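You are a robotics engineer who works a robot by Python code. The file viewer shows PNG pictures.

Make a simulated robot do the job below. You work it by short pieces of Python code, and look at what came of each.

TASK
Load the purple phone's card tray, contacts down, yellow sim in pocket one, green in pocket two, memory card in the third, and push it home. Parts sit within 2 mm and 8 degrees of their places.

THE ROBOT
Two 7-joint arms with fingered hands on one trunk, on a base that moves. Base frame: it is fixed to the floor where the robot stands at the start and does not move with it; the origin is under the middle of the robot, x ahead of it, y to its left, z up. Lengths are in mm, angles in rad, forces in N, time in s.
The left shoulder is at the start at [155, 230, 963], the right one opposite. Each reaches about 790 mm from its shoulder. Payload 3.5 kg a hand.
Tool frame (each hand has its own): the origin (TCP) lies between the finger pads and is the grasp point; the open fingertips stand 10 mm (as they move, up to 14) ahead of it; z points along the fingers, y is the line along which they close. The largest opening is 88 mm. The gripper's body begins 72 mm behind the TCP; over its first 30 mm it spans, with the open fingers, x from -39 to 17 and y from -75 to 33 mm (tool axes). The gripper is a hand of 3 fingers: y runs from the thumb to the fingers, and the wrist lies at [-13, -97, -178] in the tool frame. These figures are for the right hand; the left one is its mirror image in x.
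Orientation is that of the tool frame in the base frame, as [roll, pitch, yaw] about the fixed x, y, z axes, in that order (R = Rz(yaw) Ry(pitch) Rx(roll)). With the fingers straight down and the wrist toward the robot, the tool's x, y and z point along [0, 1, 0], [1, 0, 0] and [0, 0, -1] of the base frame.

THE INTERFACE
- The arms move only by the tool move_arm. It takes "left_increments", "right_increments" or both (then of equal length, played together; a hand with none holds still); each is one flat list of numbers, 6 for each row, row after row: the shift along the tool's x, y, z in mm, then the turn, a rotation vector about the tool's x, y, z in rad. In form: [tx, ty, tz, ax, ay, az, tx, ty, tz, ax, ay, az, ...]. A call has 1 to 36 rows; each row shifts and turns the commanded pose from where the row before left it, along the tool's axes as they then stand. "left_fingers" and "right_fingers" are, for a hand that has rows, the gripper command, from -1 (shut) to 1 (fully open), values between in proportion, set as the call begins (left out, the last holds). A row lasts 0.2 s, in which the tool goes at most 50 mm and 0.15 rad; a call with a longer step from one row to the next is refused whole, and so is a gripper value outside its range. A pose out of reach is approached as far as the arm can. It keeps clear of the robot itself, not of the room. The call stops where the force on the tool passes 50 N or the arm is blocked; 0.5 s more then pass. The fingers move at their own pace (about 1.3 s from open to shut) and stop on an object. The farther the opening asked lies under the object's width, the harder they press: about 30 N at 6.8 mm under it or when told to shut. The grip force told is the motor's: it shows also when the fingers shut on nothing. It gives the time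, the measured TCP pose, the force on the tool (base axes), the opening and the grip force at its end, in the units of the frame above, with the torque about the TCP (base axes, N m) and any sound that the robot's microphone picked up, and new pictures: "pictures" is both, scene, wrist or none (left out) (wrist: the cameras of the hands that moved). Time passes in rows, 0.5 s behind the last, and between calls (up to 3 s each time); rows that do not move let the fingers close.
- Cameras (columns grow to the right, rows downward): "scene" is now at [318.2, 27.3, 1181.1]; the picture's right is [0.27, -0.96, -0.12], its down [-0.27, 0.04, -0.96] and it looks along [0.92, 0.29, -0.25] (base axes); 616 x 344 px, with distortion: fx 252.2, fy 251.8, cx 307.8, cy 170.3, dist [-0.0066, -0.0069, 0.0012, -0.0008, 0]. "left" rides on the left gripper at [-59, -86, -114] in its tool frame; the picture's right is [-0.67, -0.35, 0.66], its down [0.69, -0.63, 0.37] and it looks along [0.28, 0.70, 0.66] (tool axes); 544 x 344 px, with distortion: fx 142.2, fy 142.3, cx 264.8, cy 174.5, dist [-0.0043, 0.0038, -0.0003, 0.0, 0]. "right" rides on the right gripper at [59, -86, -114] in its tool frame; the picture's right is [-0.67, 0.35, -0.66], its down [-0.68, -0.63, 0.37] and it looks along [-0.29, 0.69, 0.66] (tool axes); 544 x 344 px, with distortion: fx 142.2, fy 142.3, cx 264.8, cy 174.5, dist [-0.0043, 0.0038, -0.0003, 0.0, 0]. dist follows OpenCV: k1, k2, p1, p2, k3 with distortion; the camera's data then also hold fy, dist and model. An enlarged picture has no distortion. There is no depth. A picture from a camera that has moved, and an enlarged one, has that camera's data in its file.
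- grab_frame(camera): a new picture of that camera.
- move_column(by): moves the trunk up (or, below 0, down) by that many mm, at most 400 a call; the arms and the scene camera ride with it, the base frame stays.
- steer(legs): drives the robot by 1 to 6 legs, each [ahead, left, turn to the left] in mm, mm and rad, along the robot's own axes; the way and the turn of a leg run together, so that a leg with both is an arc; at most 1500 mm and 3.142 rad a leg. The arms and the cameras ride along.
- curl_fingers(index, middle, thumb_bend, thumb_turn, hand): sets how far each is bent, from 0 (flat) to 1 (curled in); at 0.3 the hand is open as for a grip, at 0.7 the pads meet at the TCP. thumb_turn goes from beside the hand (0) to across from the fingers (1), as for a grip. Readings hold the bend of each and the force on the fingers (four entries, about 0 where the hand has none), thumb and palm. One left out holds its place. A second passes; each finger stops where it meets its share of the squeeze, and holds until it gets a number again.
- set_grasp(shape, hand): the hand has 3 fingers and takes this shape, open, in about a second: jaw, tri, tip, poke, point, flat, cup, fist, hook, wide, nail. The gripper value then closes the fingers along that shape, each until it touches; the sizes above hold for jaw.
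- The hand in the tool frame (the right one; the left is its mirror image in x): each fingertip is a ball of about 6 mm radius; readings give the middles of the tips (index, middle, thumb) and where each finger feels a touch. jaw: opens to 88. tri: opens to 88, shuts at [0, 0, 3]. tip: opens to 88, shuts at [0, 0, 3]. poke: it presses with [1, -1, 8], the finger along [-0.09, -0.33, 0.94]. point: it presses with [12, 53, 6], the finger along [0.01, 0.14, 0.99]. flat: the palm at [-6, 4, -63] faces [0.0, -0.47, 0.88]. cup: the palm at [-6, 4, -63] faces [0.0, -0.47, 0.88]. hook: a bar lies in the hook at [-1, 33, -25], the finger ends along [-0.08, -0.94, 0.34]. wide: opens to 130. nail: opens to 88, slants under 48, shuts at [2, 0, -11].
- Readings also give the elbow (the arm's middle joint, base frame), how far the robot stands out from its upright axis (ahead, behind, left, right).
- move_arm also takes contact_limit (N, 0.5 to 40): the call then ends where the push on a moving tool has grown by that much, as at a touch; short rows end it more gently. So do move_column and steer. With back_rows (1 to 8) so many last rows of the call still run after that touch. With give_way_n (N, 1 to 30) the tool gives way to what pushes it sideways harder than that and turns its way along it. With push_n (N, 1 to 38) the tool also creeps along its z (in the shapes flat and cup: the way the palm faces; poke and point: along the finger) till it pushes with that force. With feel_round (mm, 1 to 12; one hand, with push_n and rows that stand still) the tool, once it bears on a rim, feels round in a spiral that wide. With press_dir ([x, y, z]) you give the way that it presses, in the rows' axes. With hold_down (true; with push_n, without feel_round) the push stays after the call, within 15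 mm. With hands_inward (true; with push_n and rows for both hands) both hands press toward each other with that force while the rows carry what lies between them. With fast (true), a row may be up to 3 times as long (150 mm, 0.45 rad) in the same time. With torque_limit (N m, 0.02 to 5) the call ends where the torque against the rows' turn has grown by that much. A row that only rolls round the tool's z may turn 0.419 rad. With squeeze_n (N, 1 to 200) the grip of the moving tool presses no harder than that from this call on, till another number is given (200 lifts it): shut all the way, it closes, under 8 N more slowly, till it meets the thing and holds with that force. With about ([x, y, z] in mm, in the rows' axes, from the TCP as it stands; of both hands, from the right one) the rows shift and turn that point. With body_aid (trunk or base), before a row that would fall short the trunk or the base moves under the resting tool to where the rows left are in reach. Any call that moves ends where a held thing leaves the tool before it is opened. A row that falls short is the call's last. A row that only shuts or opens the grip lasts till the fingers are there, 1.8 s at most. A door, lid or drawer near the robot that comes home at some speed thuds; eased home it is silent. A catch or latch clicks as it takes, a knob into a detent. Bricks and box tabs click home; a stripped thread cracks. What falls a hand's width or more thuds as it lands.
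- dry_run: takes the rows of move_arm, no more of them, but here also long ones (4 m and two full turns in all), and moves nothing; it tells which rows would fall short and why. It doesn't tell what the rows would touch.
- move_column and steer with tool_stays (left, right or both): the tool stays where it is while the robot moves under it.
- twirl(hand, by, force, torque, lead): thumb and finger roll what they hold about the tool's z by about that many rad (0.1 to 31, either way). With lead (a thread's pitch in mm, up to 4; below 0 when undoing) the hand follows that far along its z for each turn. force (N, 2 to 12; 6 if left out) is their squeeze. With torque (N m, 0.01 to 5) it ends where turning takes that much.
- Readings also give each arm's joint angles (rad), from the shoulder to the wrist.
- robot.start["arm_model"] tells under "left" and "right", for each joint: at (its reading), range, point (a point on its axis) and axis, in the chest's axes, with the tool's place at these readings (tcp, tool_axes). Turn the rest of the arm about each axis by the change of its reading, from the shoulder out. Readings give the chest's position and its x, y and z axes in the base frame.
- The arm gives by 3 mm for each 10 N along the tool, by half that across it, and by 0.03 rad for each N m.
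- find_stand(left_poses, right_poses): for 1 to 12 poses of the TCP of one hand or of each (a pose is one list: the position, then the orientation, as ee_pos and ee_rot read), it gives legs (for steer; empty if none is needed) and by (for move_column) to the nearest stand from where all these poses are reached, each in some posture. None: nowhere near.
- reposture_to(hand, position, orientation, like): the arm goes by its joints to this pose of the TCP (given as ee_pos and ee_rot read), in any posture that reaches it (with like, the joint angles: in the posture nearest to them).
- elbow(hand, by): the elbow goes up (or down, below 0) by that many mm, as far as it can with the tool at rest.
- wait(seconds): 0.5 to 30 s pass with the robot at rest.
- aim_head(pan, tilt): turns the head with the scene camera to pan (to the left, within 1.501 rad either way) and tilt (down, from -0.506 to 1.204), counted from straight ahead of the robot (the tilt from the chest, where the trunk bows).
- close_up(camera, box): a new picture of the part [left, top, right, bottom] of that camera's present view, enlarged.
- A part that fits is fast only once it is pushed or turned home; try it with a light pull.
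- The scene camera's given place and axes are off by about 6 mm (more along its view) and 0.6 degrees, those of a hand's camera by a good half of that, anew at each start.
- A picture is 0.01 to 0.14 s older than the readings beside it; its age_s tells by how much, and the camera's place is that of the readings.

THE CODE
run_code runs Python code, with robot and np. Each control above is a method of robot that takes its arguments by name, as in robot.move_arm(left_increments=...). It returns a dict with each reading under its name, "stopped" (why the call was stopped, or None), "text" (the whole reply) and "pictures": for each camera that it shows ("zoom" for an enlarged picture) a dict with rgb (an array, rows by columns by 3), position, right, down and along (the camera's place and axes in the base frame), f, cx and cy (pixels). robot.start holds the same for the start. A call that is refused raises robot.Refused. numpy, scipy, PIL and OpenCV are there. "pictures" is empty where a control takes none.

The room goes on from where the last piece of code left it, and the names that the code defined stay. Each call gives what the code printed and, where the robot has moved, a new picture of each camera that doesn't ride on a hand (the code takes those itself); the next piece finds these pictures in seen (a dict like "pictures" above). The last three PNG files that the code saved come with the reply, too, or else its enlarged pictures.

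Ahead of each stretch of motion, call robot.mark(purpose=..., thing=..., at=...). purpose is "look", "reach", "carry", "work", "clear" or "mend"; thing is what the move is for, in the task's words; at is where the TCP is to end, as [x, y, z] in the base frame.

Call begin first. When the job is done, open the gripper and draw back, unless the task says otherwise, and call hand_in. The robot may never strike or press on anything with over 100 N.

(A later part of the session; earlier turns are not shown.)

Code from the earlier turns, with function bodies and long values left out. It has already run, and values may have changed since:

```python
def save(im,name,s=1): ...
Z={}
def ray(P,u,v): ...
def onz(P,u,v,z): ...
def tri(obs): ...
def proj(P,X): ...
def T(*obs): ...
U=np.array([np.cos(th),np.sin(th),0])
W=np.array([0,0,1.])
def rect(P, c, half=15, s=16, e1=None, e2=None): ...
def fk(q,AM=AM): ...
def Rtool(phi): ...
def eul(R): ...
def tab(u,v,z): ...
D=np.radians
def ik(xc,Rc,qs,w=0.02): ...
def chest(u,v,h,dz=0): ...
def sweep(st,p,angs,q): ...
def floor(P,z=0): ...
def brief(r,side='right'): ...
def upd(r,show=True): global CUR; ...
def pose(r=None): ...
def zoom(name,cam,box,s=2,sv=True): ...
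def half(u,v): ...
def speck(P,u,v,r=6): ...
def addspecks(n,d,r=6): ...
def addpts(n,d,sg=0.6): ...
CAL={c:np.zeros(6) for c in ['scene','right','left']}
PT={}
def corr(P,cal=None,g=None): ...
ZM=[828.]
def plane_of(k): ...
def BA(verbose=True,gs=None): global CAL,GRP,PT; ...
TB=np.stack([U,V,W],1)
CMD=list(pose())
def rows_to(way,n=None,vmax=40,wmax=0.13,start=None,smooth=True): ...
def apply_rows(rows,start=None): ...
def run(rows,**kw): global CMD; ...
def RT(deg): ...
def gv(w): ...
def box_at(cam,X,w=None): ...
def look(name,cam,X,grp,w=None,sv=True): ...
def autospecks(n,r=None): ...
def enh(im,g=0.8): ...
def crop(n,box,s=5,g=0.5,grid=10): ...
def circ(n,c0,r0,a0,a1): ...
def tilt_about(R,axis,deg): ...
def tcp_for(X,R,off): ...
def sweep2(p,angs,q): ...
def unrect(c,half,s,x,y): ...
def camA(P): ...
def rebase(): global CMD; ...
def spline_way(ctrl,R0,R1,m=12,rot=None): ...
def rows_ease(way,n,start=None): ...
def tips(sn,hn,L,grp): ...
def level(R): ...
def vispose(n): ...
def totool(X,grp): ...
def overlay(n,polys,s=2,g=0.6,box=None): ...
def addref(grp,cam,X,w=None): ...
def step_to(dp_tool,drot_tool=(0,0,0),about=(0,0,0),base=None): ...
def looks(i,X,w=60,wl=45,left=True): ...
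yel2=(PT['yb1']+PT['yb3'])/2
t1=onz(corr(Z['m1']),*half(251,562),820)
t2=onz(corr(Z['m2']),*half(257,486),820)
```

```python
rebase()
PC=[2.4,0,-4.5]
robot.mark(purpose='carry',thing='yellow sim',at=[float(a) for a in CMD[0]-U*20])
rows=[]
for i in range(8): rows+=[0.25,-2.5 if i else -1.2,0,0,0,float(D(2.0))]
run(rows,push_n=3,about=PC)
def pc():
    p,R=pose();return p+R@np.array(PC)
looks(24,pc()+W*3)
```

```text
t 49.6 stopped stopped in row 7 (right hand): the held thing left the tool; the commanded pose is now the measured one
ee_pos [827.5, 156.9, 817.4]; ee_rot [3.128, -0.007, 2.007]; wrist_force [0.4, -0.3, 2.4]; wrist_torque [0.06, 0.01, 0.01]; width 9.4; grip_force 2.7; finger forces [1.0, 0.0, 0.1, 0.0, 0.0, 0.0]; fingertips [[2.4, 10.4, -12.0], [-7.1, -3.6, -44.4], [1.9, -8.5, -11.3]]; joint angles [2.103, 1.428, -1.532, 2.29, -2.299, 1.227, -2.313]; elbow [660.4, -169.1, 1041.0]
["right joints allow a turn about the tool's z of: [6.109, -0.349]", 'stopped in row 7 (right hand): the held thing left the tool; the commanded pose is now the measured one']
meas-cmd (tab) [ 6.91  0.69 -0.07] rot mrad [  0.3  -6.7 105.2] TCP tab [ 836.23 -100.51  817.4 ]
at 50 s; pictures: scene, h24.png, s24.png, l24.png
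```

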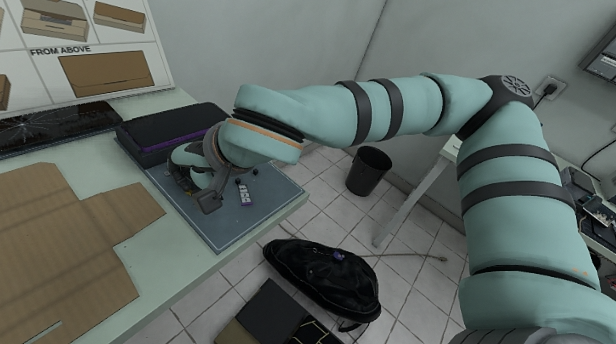

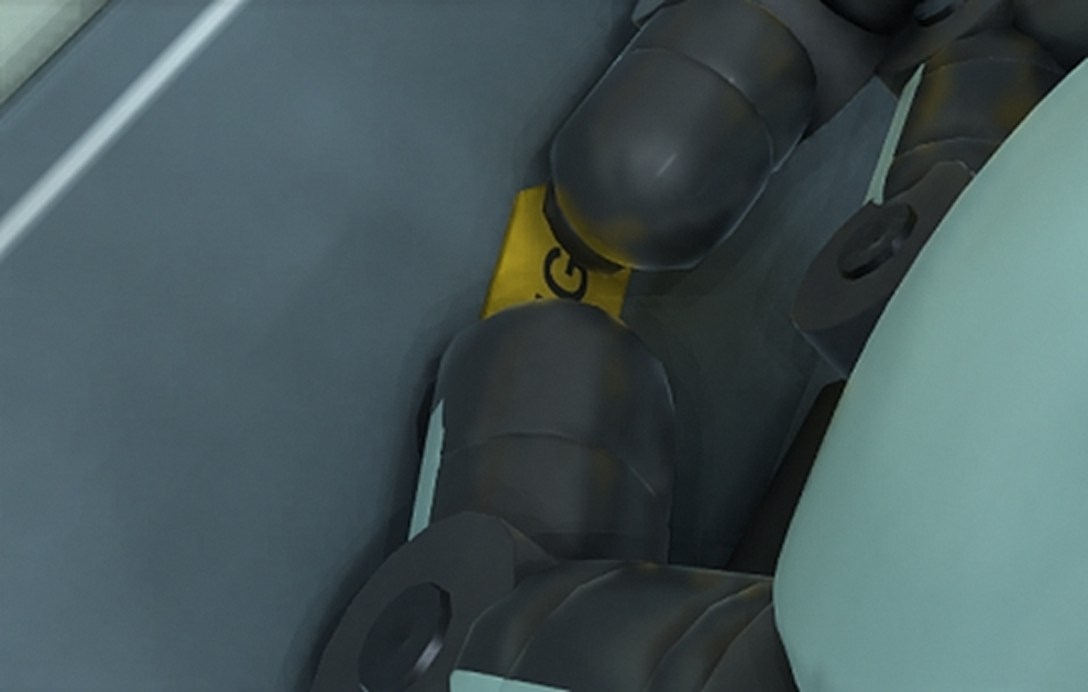

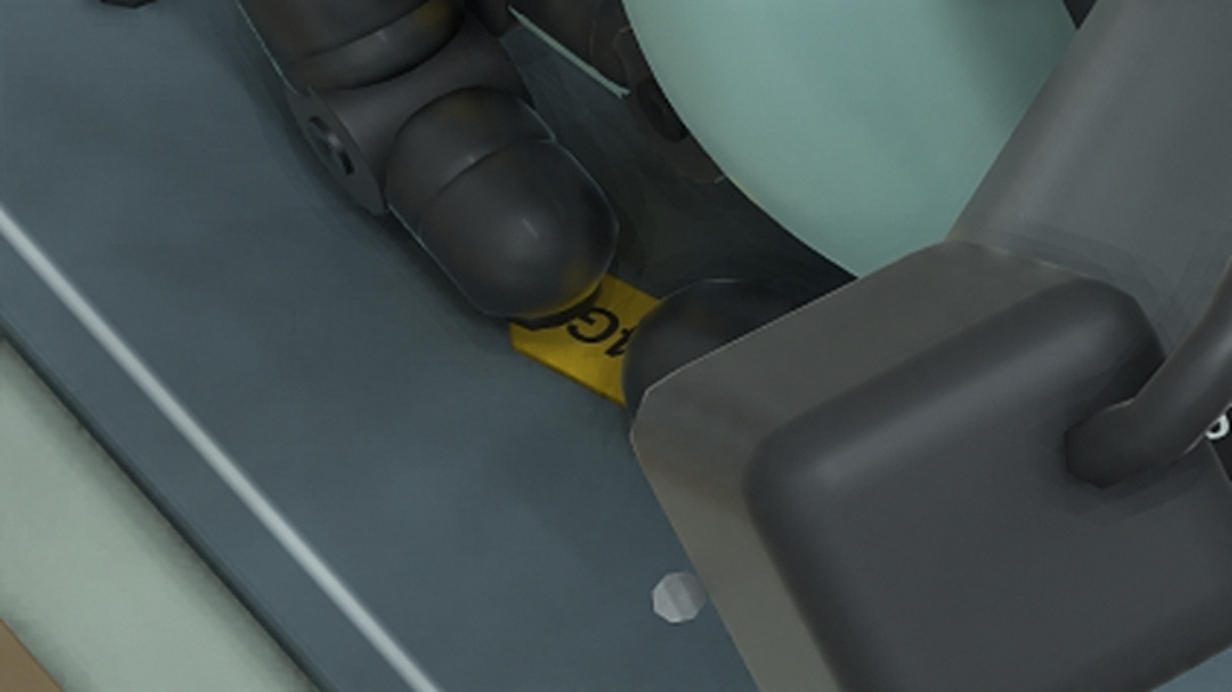

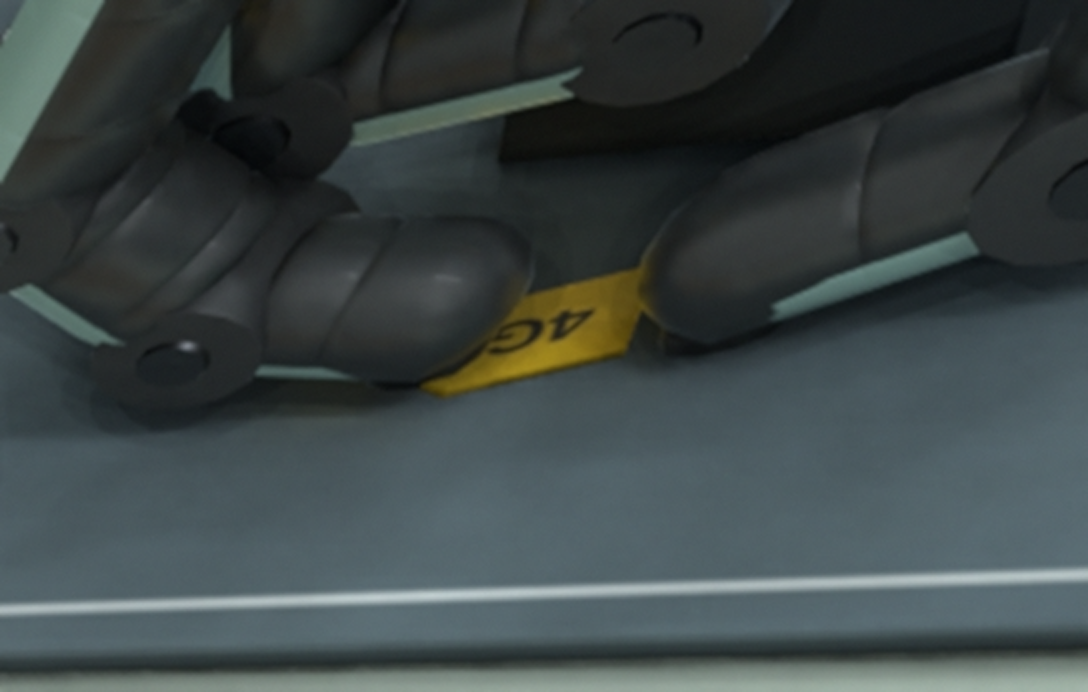

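```python
def fitpose(grp,cam_refs):
    pass
def card_from(n,pts2,z=None):
    Q=corr(Z[n]);return [onz(Q,*half(*q),ZM[0]+.75 if z is None else z) for q in pts2]
A,B=card_from('l24',[(628,350),(447,392)]);print((A@TB).round(1),(B@TB).round(1))
rebase()
robot.mark(purpose='mend',thing='yellow sim',at=[float(a) for a in CMD[0]])
e=step_to([0.2,2.2,-3.0],(-D(2.3),0,-D(0)),PC)
e1=step_to([0.0,0.3,-2.5],(-D(1.0),0,0),PC)
run(rows_to([e1,e],n=4),right_fingers=gv(12.5),squeeze_n=4)
looks(25,pc()+W*0)
```

```text
[832.4 -96.9 822.8] [842.1 -93.8 822.8]
t 50.5 stopped None
ee_pos [829.0, 156.4, 818.3]; ee_rot [3.095, -0.008, 2.008]; wrist_force [0.2, -0.4, 0.1]; wrist_torque [0.0, 0.02, -0.01]; width 12.1; grip_force 0.0; finger forces [0.0, 0.1, 0.1, 0.0, 0.0, 0.0]; fingertips [[1.7, 12.7, -9.7], [-7.3, -2.9, -39.7], [2.0, -13.2, -11.3]]; joint angles [2.093, 1.44, -1.525, 2.311, -2.337, 1.215, -2.281]; elbow [653.2, -172.5, 1043.8]
["right joints allow a turn about the tool's z of: [6.109, -0.524]"]
meas-cmd (tab) [-1.02 -1.41 -2.14] rot mrad [0.1 7.2 1.1] TCP tab [ 837.5  -101.44  818.3 ]
at 51 s; pictures: scene, h25.png, s25.png, l25.png
```

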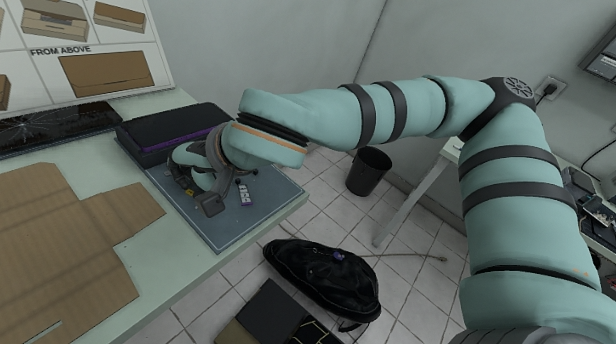

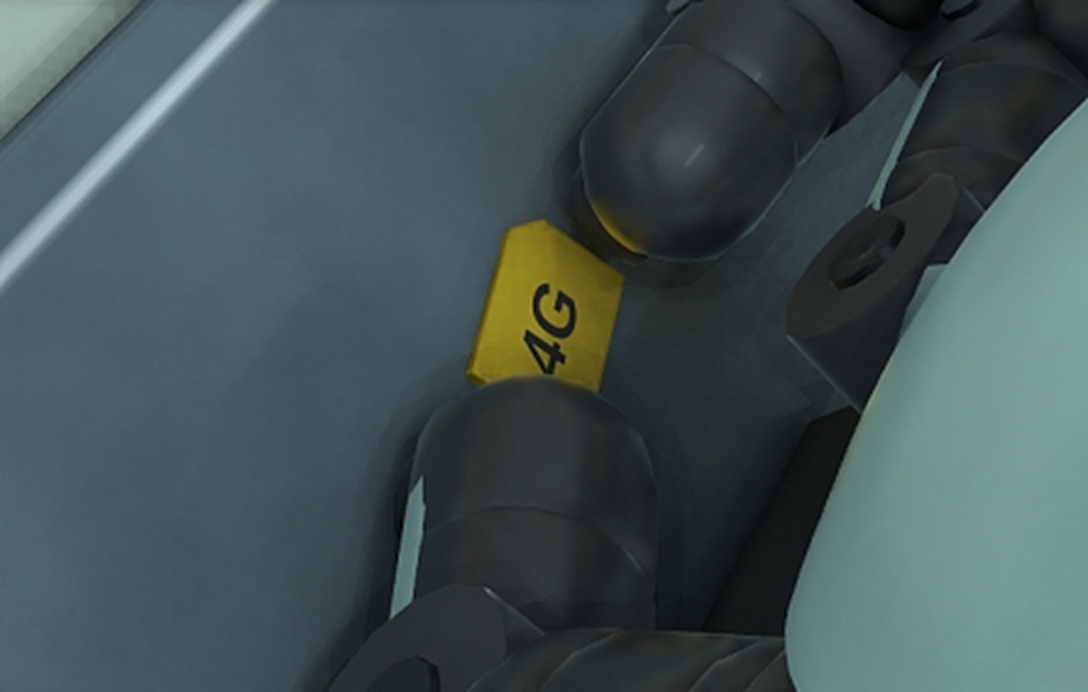

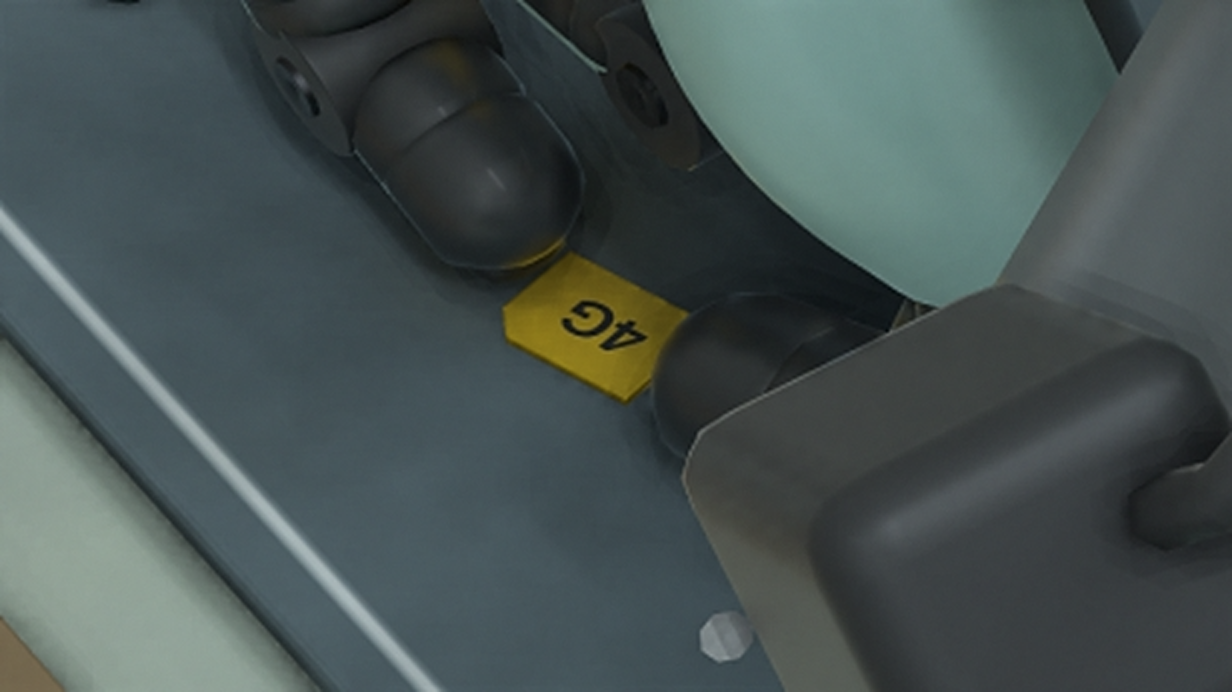

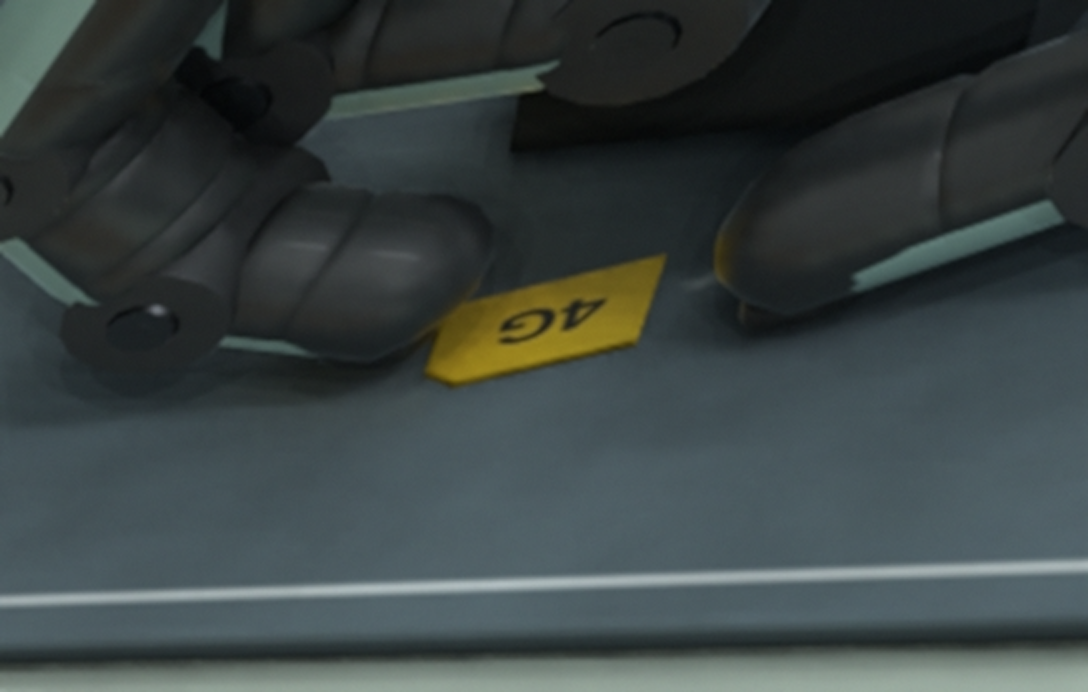

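```python
rebase()
run([0.5,1.0,0,0,0,0,0.3,1.0,0,0,0,0])
rebase()
run([0.]*6*5,push_n=2.2)
looks(26,pc())
```

```text
t 51.2 stopped None
ee_pos [830.7, 158.5, 820.2]; ee_rot [3.095, -0.008, 2.008]; wrist_force [0.2, -0.5, -0.2]; wrist_torque [-0.03, 0.03, -0.02]; width 12.1; grip_force 0.0; finger forces [0.1, 0.1, 0.0, 0.1, 0.0, 0.0]; fingertips [[1.7, 12.7, -9.7], [-7.3, -2.9, -39.7], [2.0, -13.2, -11.3]]; joint angles [2.096, 1.433, -1.524, 2.3, -2.334, 1.216, -2.285]; elbow [659.2, -170.7, 1043.3]
["right joints allow a turn about the tool's z of: [6.109, -0.524]"]
meas-cmd (tab) [0.38 0.44 1.8 ] rot mrad [0. 0. 0.] TCP tab [839.76 -99.95 820.2 ]
t 52.4 stopped None
ee_pos [830.5, 159.8, 817.7]; ee_rot [3.095, -0.008, 2.008]; wrist_force [0.6, 0.5, 2.4]; wrist_torque [0.02, 0.07, 0.01]; width 12.3; grip_force 0.2; finger forces [0.0, 0.0, 0.0, 0.0, 2.4, 0.0]; fingertips [[1.7, 12.7, -9.7], [-7.3, -2.9, -39.7], [1.6, -13.1, -11.9]]; joint angles [2.089, 1.431, -1.525, 2.302, -2.342, 1.211, -2.279]; elbow [660.0, -170.6, 1040.7]
["right joints allow a turn about the tool's z of: [6.109, -0.524]"]
meas-cmd (tab) [ 0.2  1.3 -2.5] rot mrad [0. 0. 0.] TCP tab [839.96 -98.65 817.7 ]
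at 52 s; pictures: scene, h26.png, s26.png, l26.png
```

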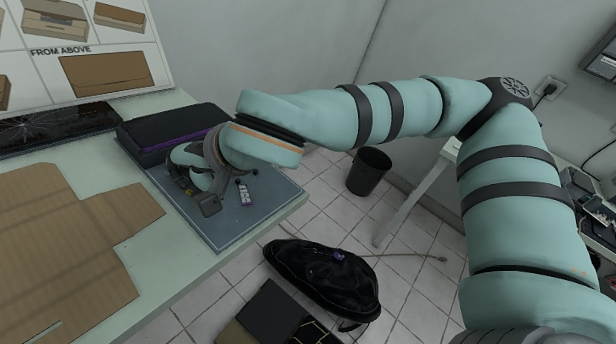

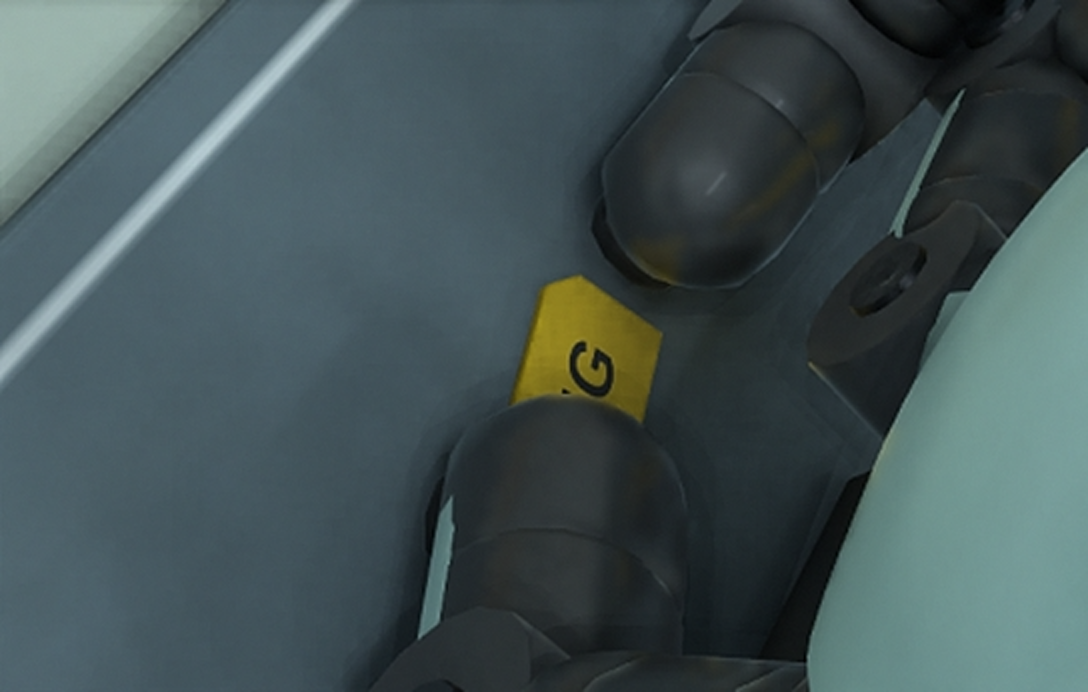

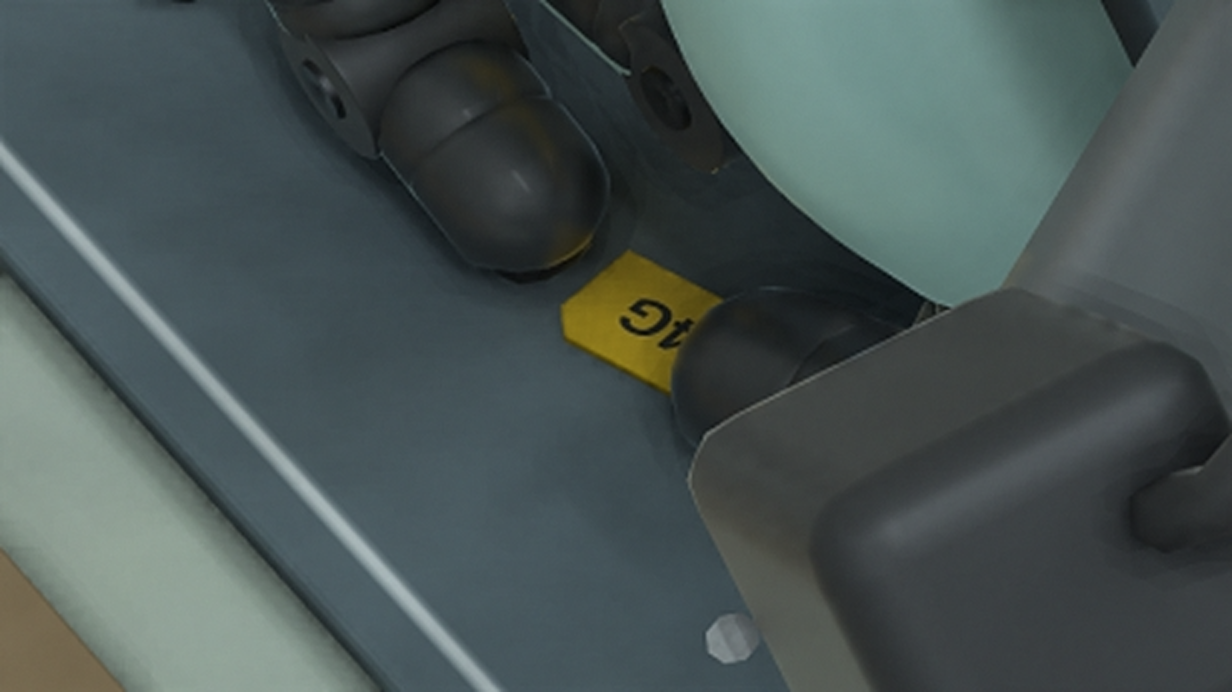

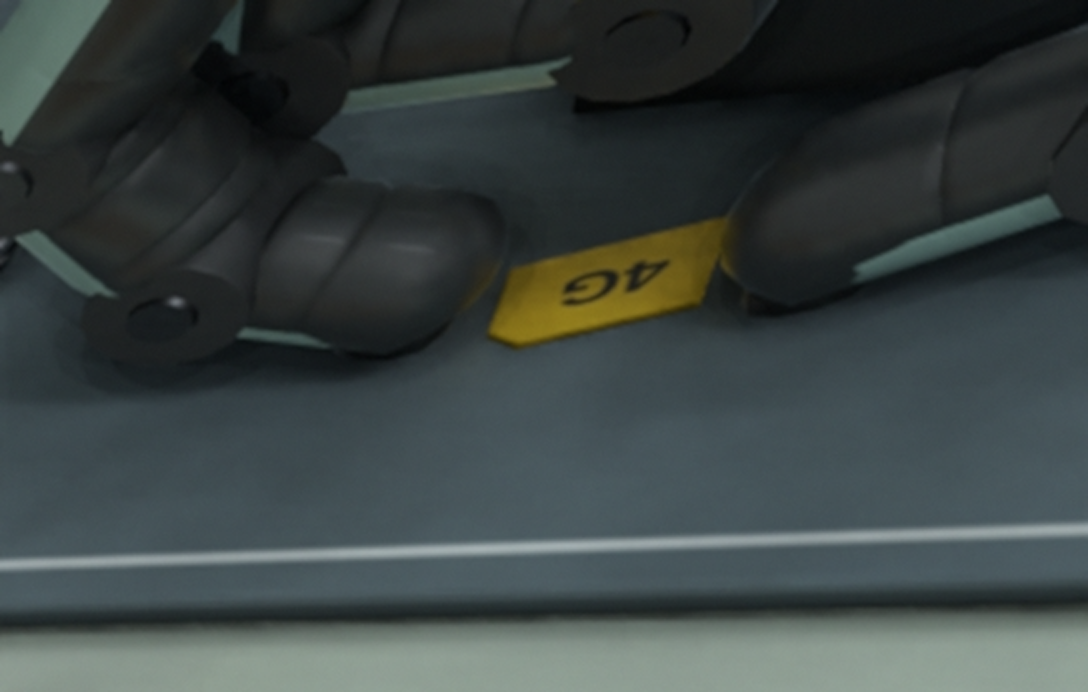

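```python
rebase()
run([0.]*6*5,push_n=5.5)
if CUR['right_finger forces'][0]>0.5:
    rebase()
    run([0.]*6*4,right_fingers=gv(5.5),squeeze_n=2.5)
looks(27,pc())
```

```text
t 53.8 stopped None
ee_pos [830.8, 160.0, 817.6]; ee_rot [3.095, -0.008, 2.008]; wrist_force [-1.0, -2.2, 4.4]; wrist_torque [-0.02, 0.06, 0.02]; width 14.0; grip_force 0.1; finger forces [0.0, 0.0, 0.0, 0.1, 5.2, 0.1]; fingertips [[1.7, 12.7, -9.7], [-7.3, -2.9, -39.7], [1.6, -13.1, -11.9]]; joint angles [2.087, 1.428, -1.525, 2.297, -2.34, 1.211, -2.281]; elbow [660.0, -170.6, 1040.7]
["right joints allow a turn about the tool's z of: [6.109, -0.524]"]
meas-cmd (tab) [ 0.35  0.1  -0.1 ] rot mrad [0. 0. 0.] TCP tab [840.31 -98.55 817.6 ]
at 54 s; pictures: scene, h27.png, s27.png, l27.png
```

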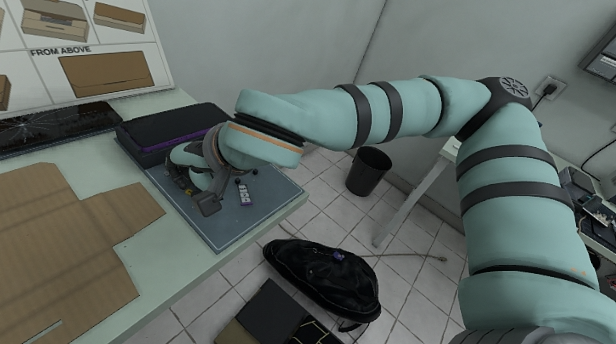

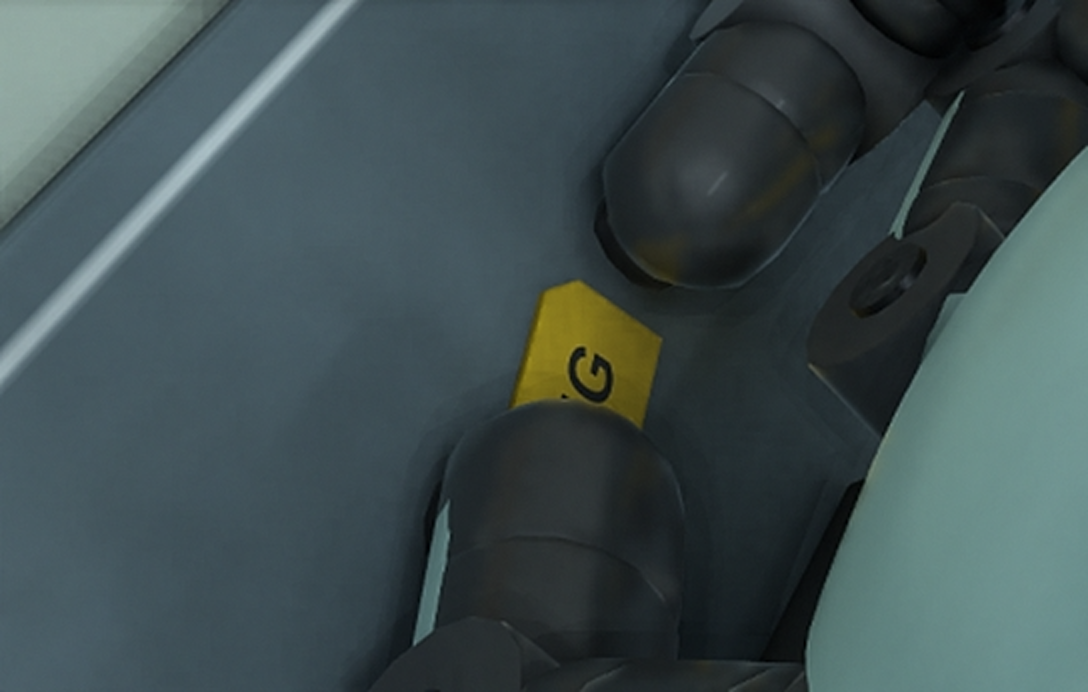

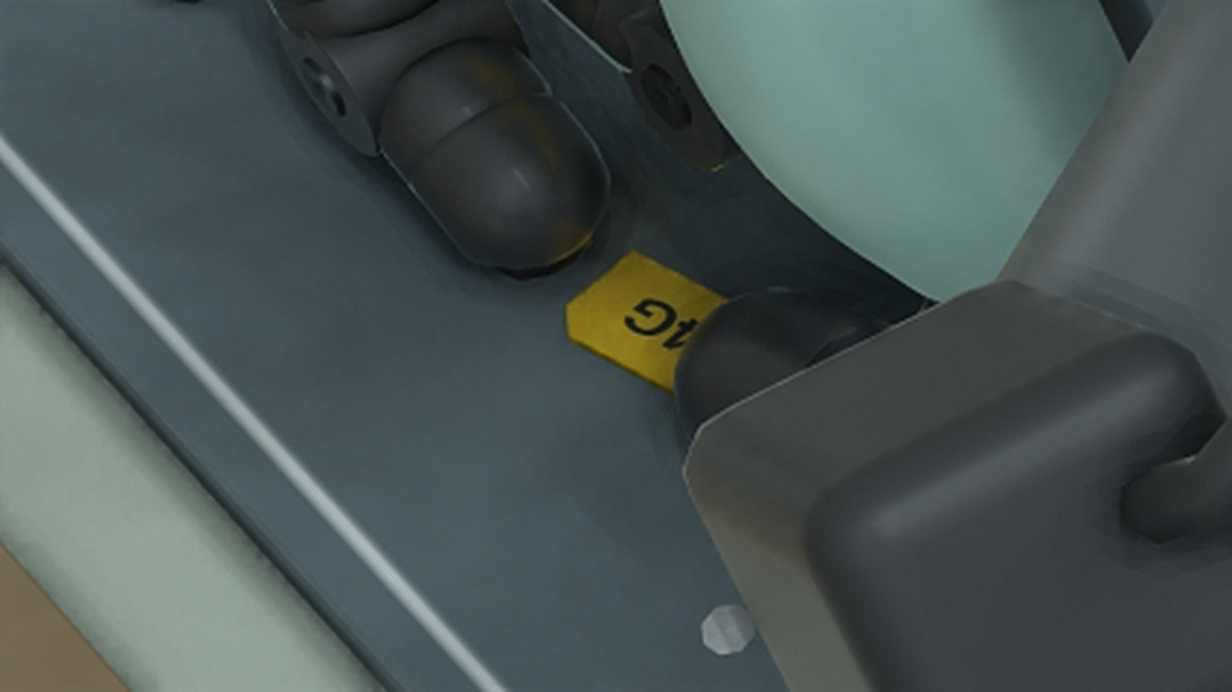

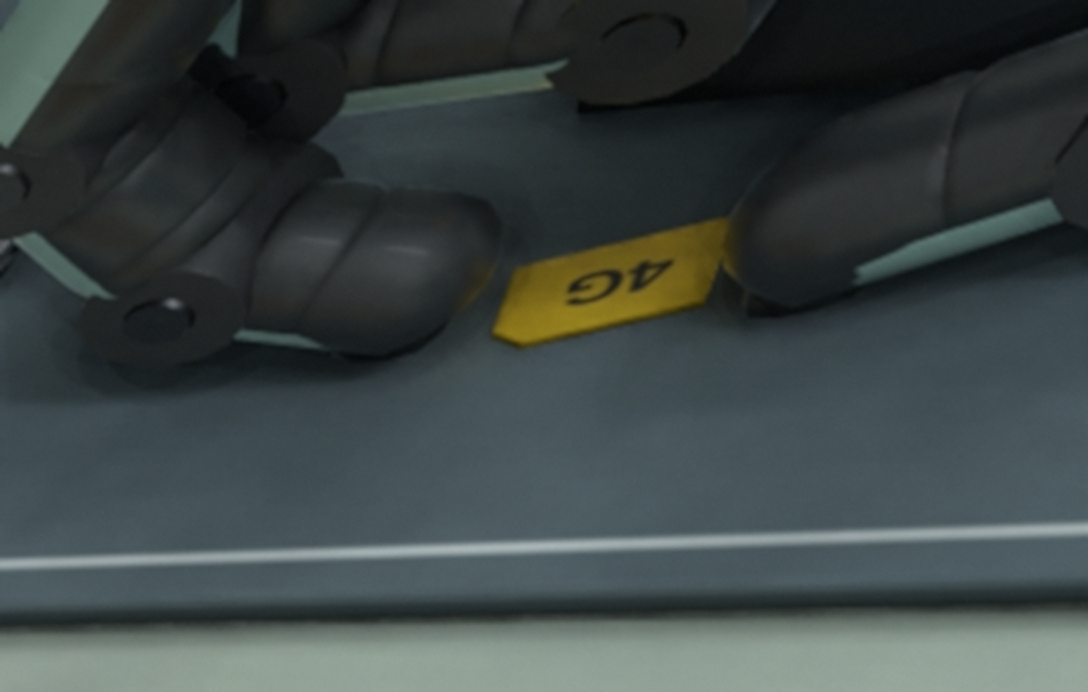

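```python
rebase()
robot.mark(purpose='mend',thing='yellow sim',at=[float(a) for a in CMD[0]+W*23])
e=step_to([0,0,-23],(D(2.7),0,0),PC)
run(rows_ease([e],5))
r=upd(robot.set_grasp(shape='tip',hand='right'))
rebase()
run([0.]*6,right_fingers=gv(4),squeeze_n=200)
p,R=pose()
looks(28,p+R@np.array([0,0,6.]),w=70,wl=55)
```

```text
rows 5 max step 6.7 0.014
t 55.0 stopped None
ee_pos [829.1, 158.0, 838.4]; ee_rot [3.131, -0.006, 2.009]; wrist_force [0.0, 0.8, 0.2]; wrist_torque [0.01, 0.01, 0.0]; width 13.4; grip_force 0.1; finger forces [0.1, 0.0, 0.0, 0.0, 0.0, 0.0]; fingertips [[1.7, 12.7, -9.7], [-7.3, -2.9, -39.7], [1.6, -13.3, -10.8]]; joint angles [2.143, 1.431, -1.506, 2.267, -2.232, 1.26, -2.368]; elbow [656.1, -170.1, 1049.3]
["right joints allow a turn about the tool's z of: [6.109, -0.349]"]
meas-cmd (tab) [-0.98 -1.04 -2.17] rot mrad [ -0.5 -11.3   0.9] TCP tab [838.08 -99.94 838.4 ]
t 55.9 stopped None
ee_pos [829.1, 157.9, 838.1]; ee_rot [3.131, -0.008, 2.009]; wrist_force [0.9, 0.5, 0.6]; wrist_torque [-0.03, -0.01, -0.02]; width 80.7; grip_force 0.1; finger forces [0.1, 0.0, 0.0, 0.0, 0.0, 0.1]; fingertips [[-0.2, 47.6, 2.6], [-7.3, -2.9, -39.7], [1.1, -47.8, 1.8]]; joint angles [2.142, 1.431, -1.506, 2.267, -2.232, 1.26, -2.368]; elbow [656.1, -170.1, 1049.3]
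t 59.9 stopped None
ee_pos [829.1, 157.9, 838.0]; ee_rot [3.131, -0.008, 2.009]; wrist_force [0.6, -0.5, -0.1]; wrist_torque [-0.01, 0.0, -0.01]; width 5.2; grip_force 0.1; finger forces [0.1, 0.1, 0.0, 0.0, 0.0, 0.0]; fingertips [[2.3, 2.8, 2.5], [-6.6, -3.1, -41.7], [0.2, -5.0, 1.4]]; joint angles [2.142, 1.431, -1.506, 2.267, -2.232, 1.26, -2.367]; elbow [656.1, -170.1, 1049.3]
["right joints allow a turn about the tool's z of: [6.109, -0.349]"]
meas-cmd (tab) [ 0.   0.  -0.1] rot mrad [0. 0. 0.] TCP tab [ 838.05 -100.04  838.  ]
at 60 s; pictures: scene, h28.png, s28.png, l28.png
```

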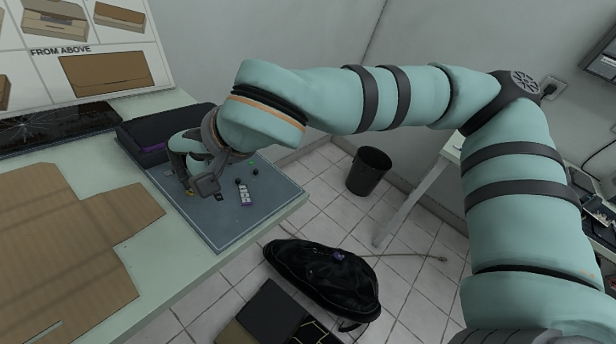

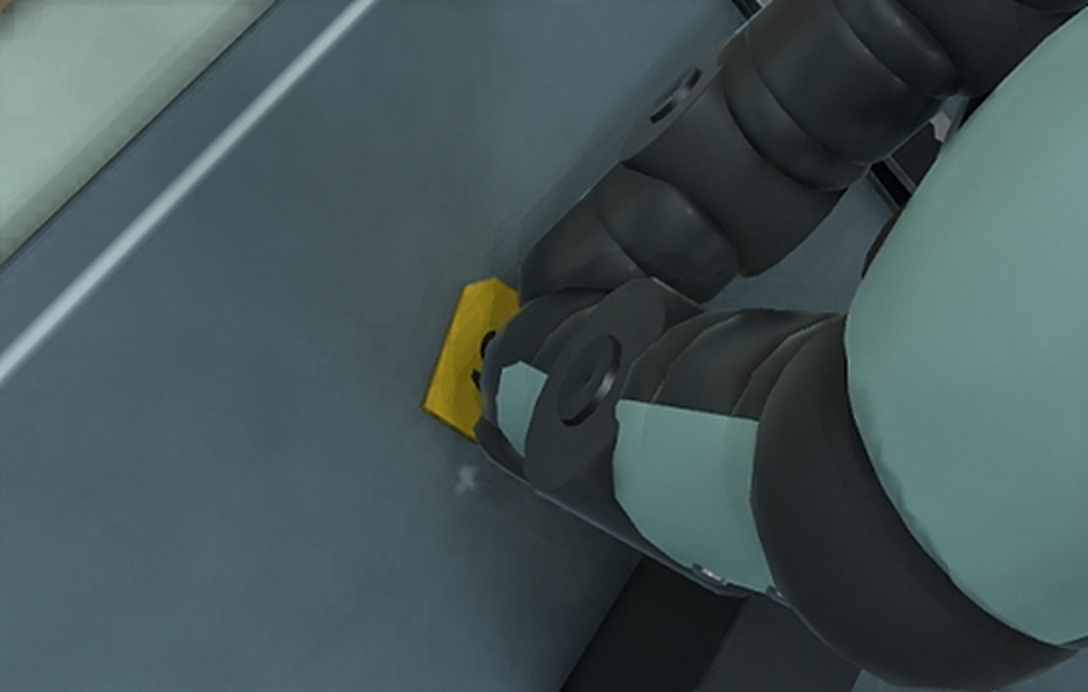

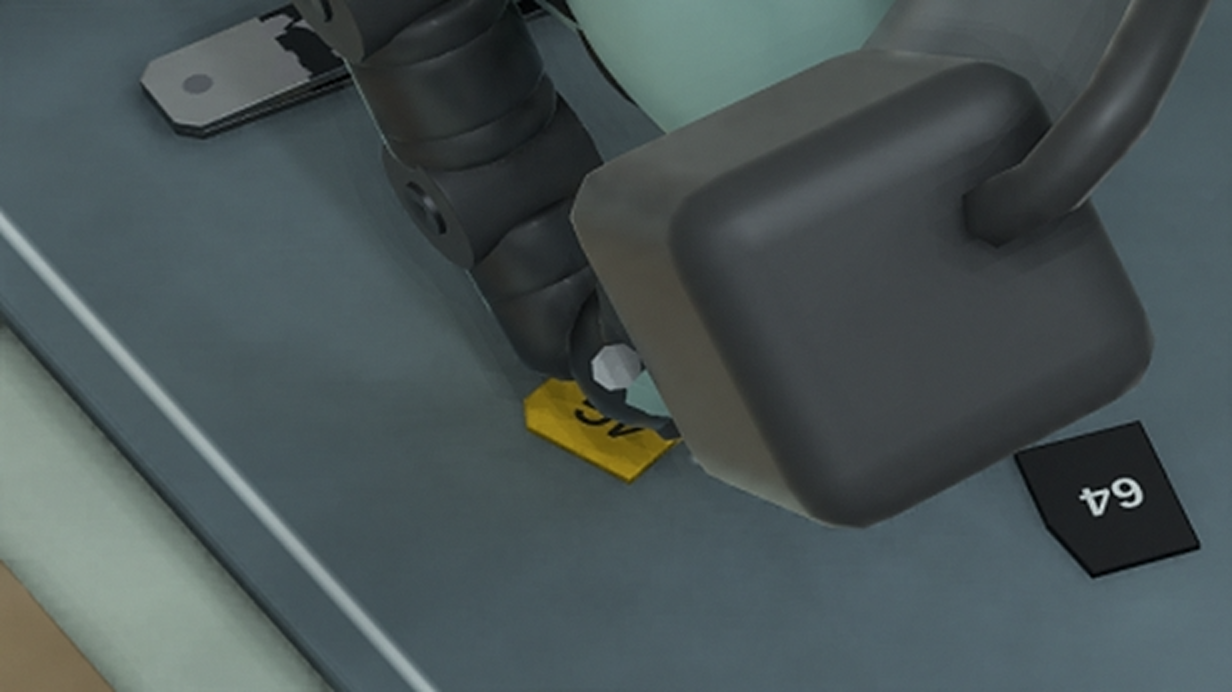

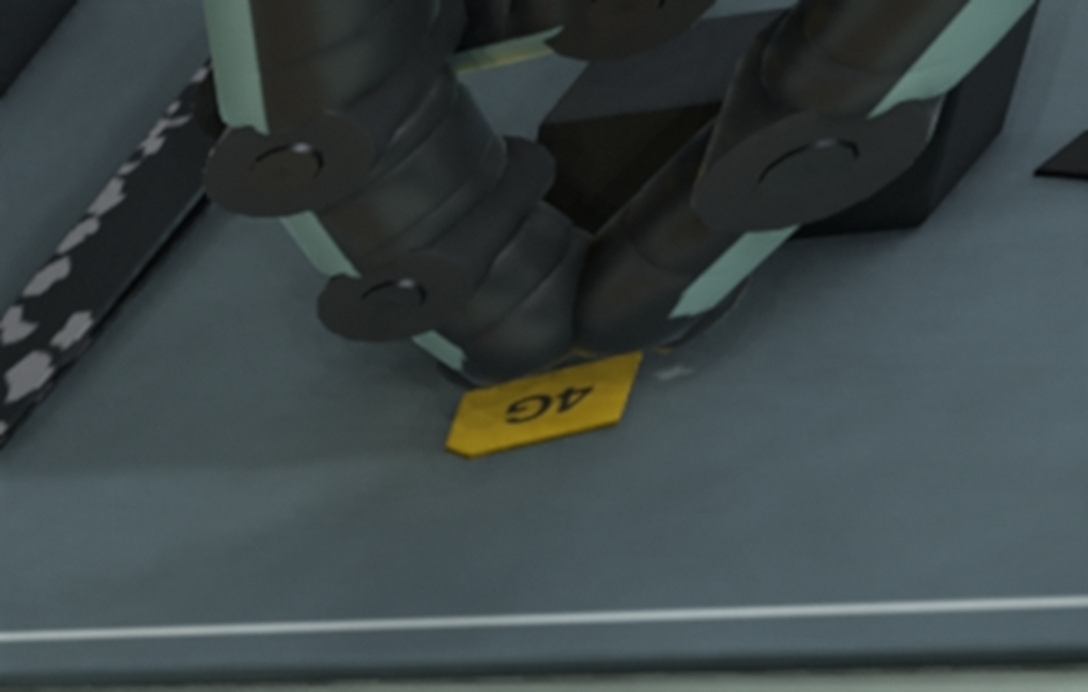

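```python
addref('R28','right',tab(800,-150,823));addref('R28','right',tab(770,-130,823));addref('S28','scene',tab(800,-180,823));addref('L28','left',tab(780,-130,823));
addspecks('h28',dict(B=(466,480)),10);addspecks('l28',dict(B=(673,373)),12)
addpts('s28',dict(yc3=(630,479),ycc=(528,425),ycd=(525,399),m4=(1093,575),m3=(1199,545),m2=(1140,421),m1=(1014,453),hole=(197,84)))
addpts('h28',dict(yc3=(423,405),ycc=(465,286),ycd=(496,276)))
addpts('l28',dict(yc3=(620,419),ycc=(469,454),ycd=(446,445)),1.0)
BA(False)
for k in ['yc3','ycc','ycd']: print(k,totool(PT[k],'R28').round(2),(PT[k]@TB).round(2))
for k,o in dict(idxJ=[('s28',427,206),('l28',394,297),('h28',676,96)],thbJ=[('l28',809,166),('h28',588,380)]).items():
    x,e=tri([(corr(Z[n]),*half(u,v)) for n,u,v in o]);print(k,totool(x,'R28').round(2),e,(x@TB).round(2))
save(np.hstack([crop('l28',(200,140,390,240),6,0.5)]),'c2.png')
```

```text
ref132 [('spC', np.float64(9.2), np.float64(4.3)), ('spE', np.float64(9.5), np.float64(5.7))]
ref133 [('spC', np.float64(9.1), np.float64(4.1)), ('spF', np.float64(10.7), np.float64(6.0))]
ref134 [('spC', np.float64(0.3), np.float64(0.1)), ('spE', np.float64(0.3), np.float64(0.2)), ('spG', np.float64(0.2), np.float64(0.2))]
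ref135 [('spC', np.float64(-0.2), np.float64(-0.1)), ('spF', np.float64(-0.1), np.float64(-0.1))]
yc3 [ 4.29 -6.03 14.34] [832.46 -96.82 823.11]
ycc [ 5.94  4.14 14.62] [842.33 -93.87 822.94]
ycd [ 4.28  6.54 14.51] [844.92 -95.21 823.07]
idxJ [ 8.68 11.1  -8.73] [0.02, 0.2, 0.19] [848.67 -90.44 846.38]
thbJ [  7.84 -15.55 -14.63] [0.23, 0.23] [822.3  -94.75 852.01]
at 60 s; pictures: c2.png
```

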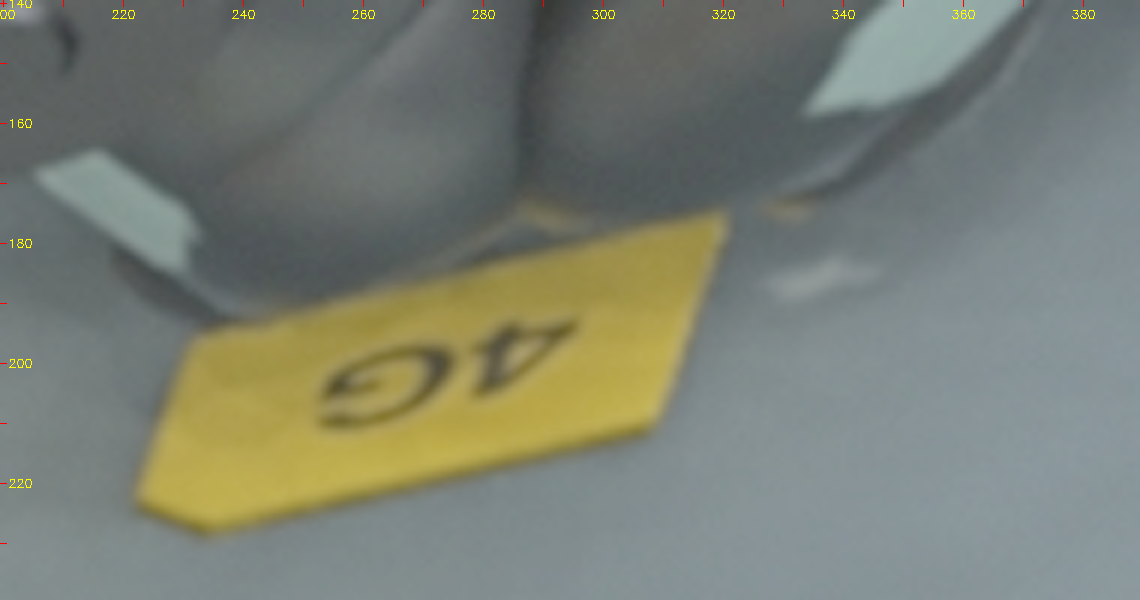

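```python
rebase()
PC=[1.3,-0.8,10.0]
e=step_to([-0.3,1.6,1.0],(0,0,-D(5)),PC)
run(rows_to([e],n=3),right_fingers=gv(12))
rebase()
run([0.]*6*6,push_n=3)
looks(29,pc(),w=60,wl=45)
```

```text
t 60.9 stopped None
ee_pos [831.7, 158.5, 836.9]; ee_rot [3.136, -0.007, 2.094]; wrist_force [-0.9, 0.1, -0.2]; wrist_torque [0.0, 0.04, -0.03]; width 11.4; grip_force 0.1; finger forces [0.0, 0.1, 0.1, 0.0, 0.0, 0.0]; fingertips [[-0.4, 11.4, 2.2], [-8.6, -3.5, -38.8], [0.0, -13.0, 2.8]]; joint angles [2.124, 1.443, -1.497, 2.243, -2.164, 1.19, -2.471]; elbow [656.2, -172.0, 1047.0]
["right joints allow a turn about the tool's z of: [6.109, -0.349]"]
meas-cmd (tab) [ 0.93 -0.22 -0.12] rot mrad [-1.3  5.5 -2.2] TCP tab [ 840.71 -100.25  836.9 ]
t 62.3 stopped None
ee_pos [831.4, 158.8, 832.8]; ee_rot [3.136, -0.007, 2.094]; wrist_force [-0.1, 0.7, 2.5]; wrist_torque [-0.03, 0.02, -0.02]; width 11.7; grip_force 0.0; finger forces [0.2, 0.1, 0.0, 0.0, 2.6, 0.0]; fingertips [[0.4, 11.6, 3.1], [-8.6, -3.5, -38.8], [0.0, -13.0, 2.8]]; joint angles [2.114, 1.442, -1.501, 2.246, -2.175, 1.183, -2.463]; elbow [655.6, -174.5, 1047.3]
["right joints allow a turn about the tool's z of: [6.109, -0.349]"]
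meas-cmd (tab) [-0.2   0.38 -4.1 ] rot mrad [0. 0. 0.] TCP tab [840.52 -99.87 832.8 ]
at 62 s; pictures: scene, h29.png, s29.png, l29.png
```

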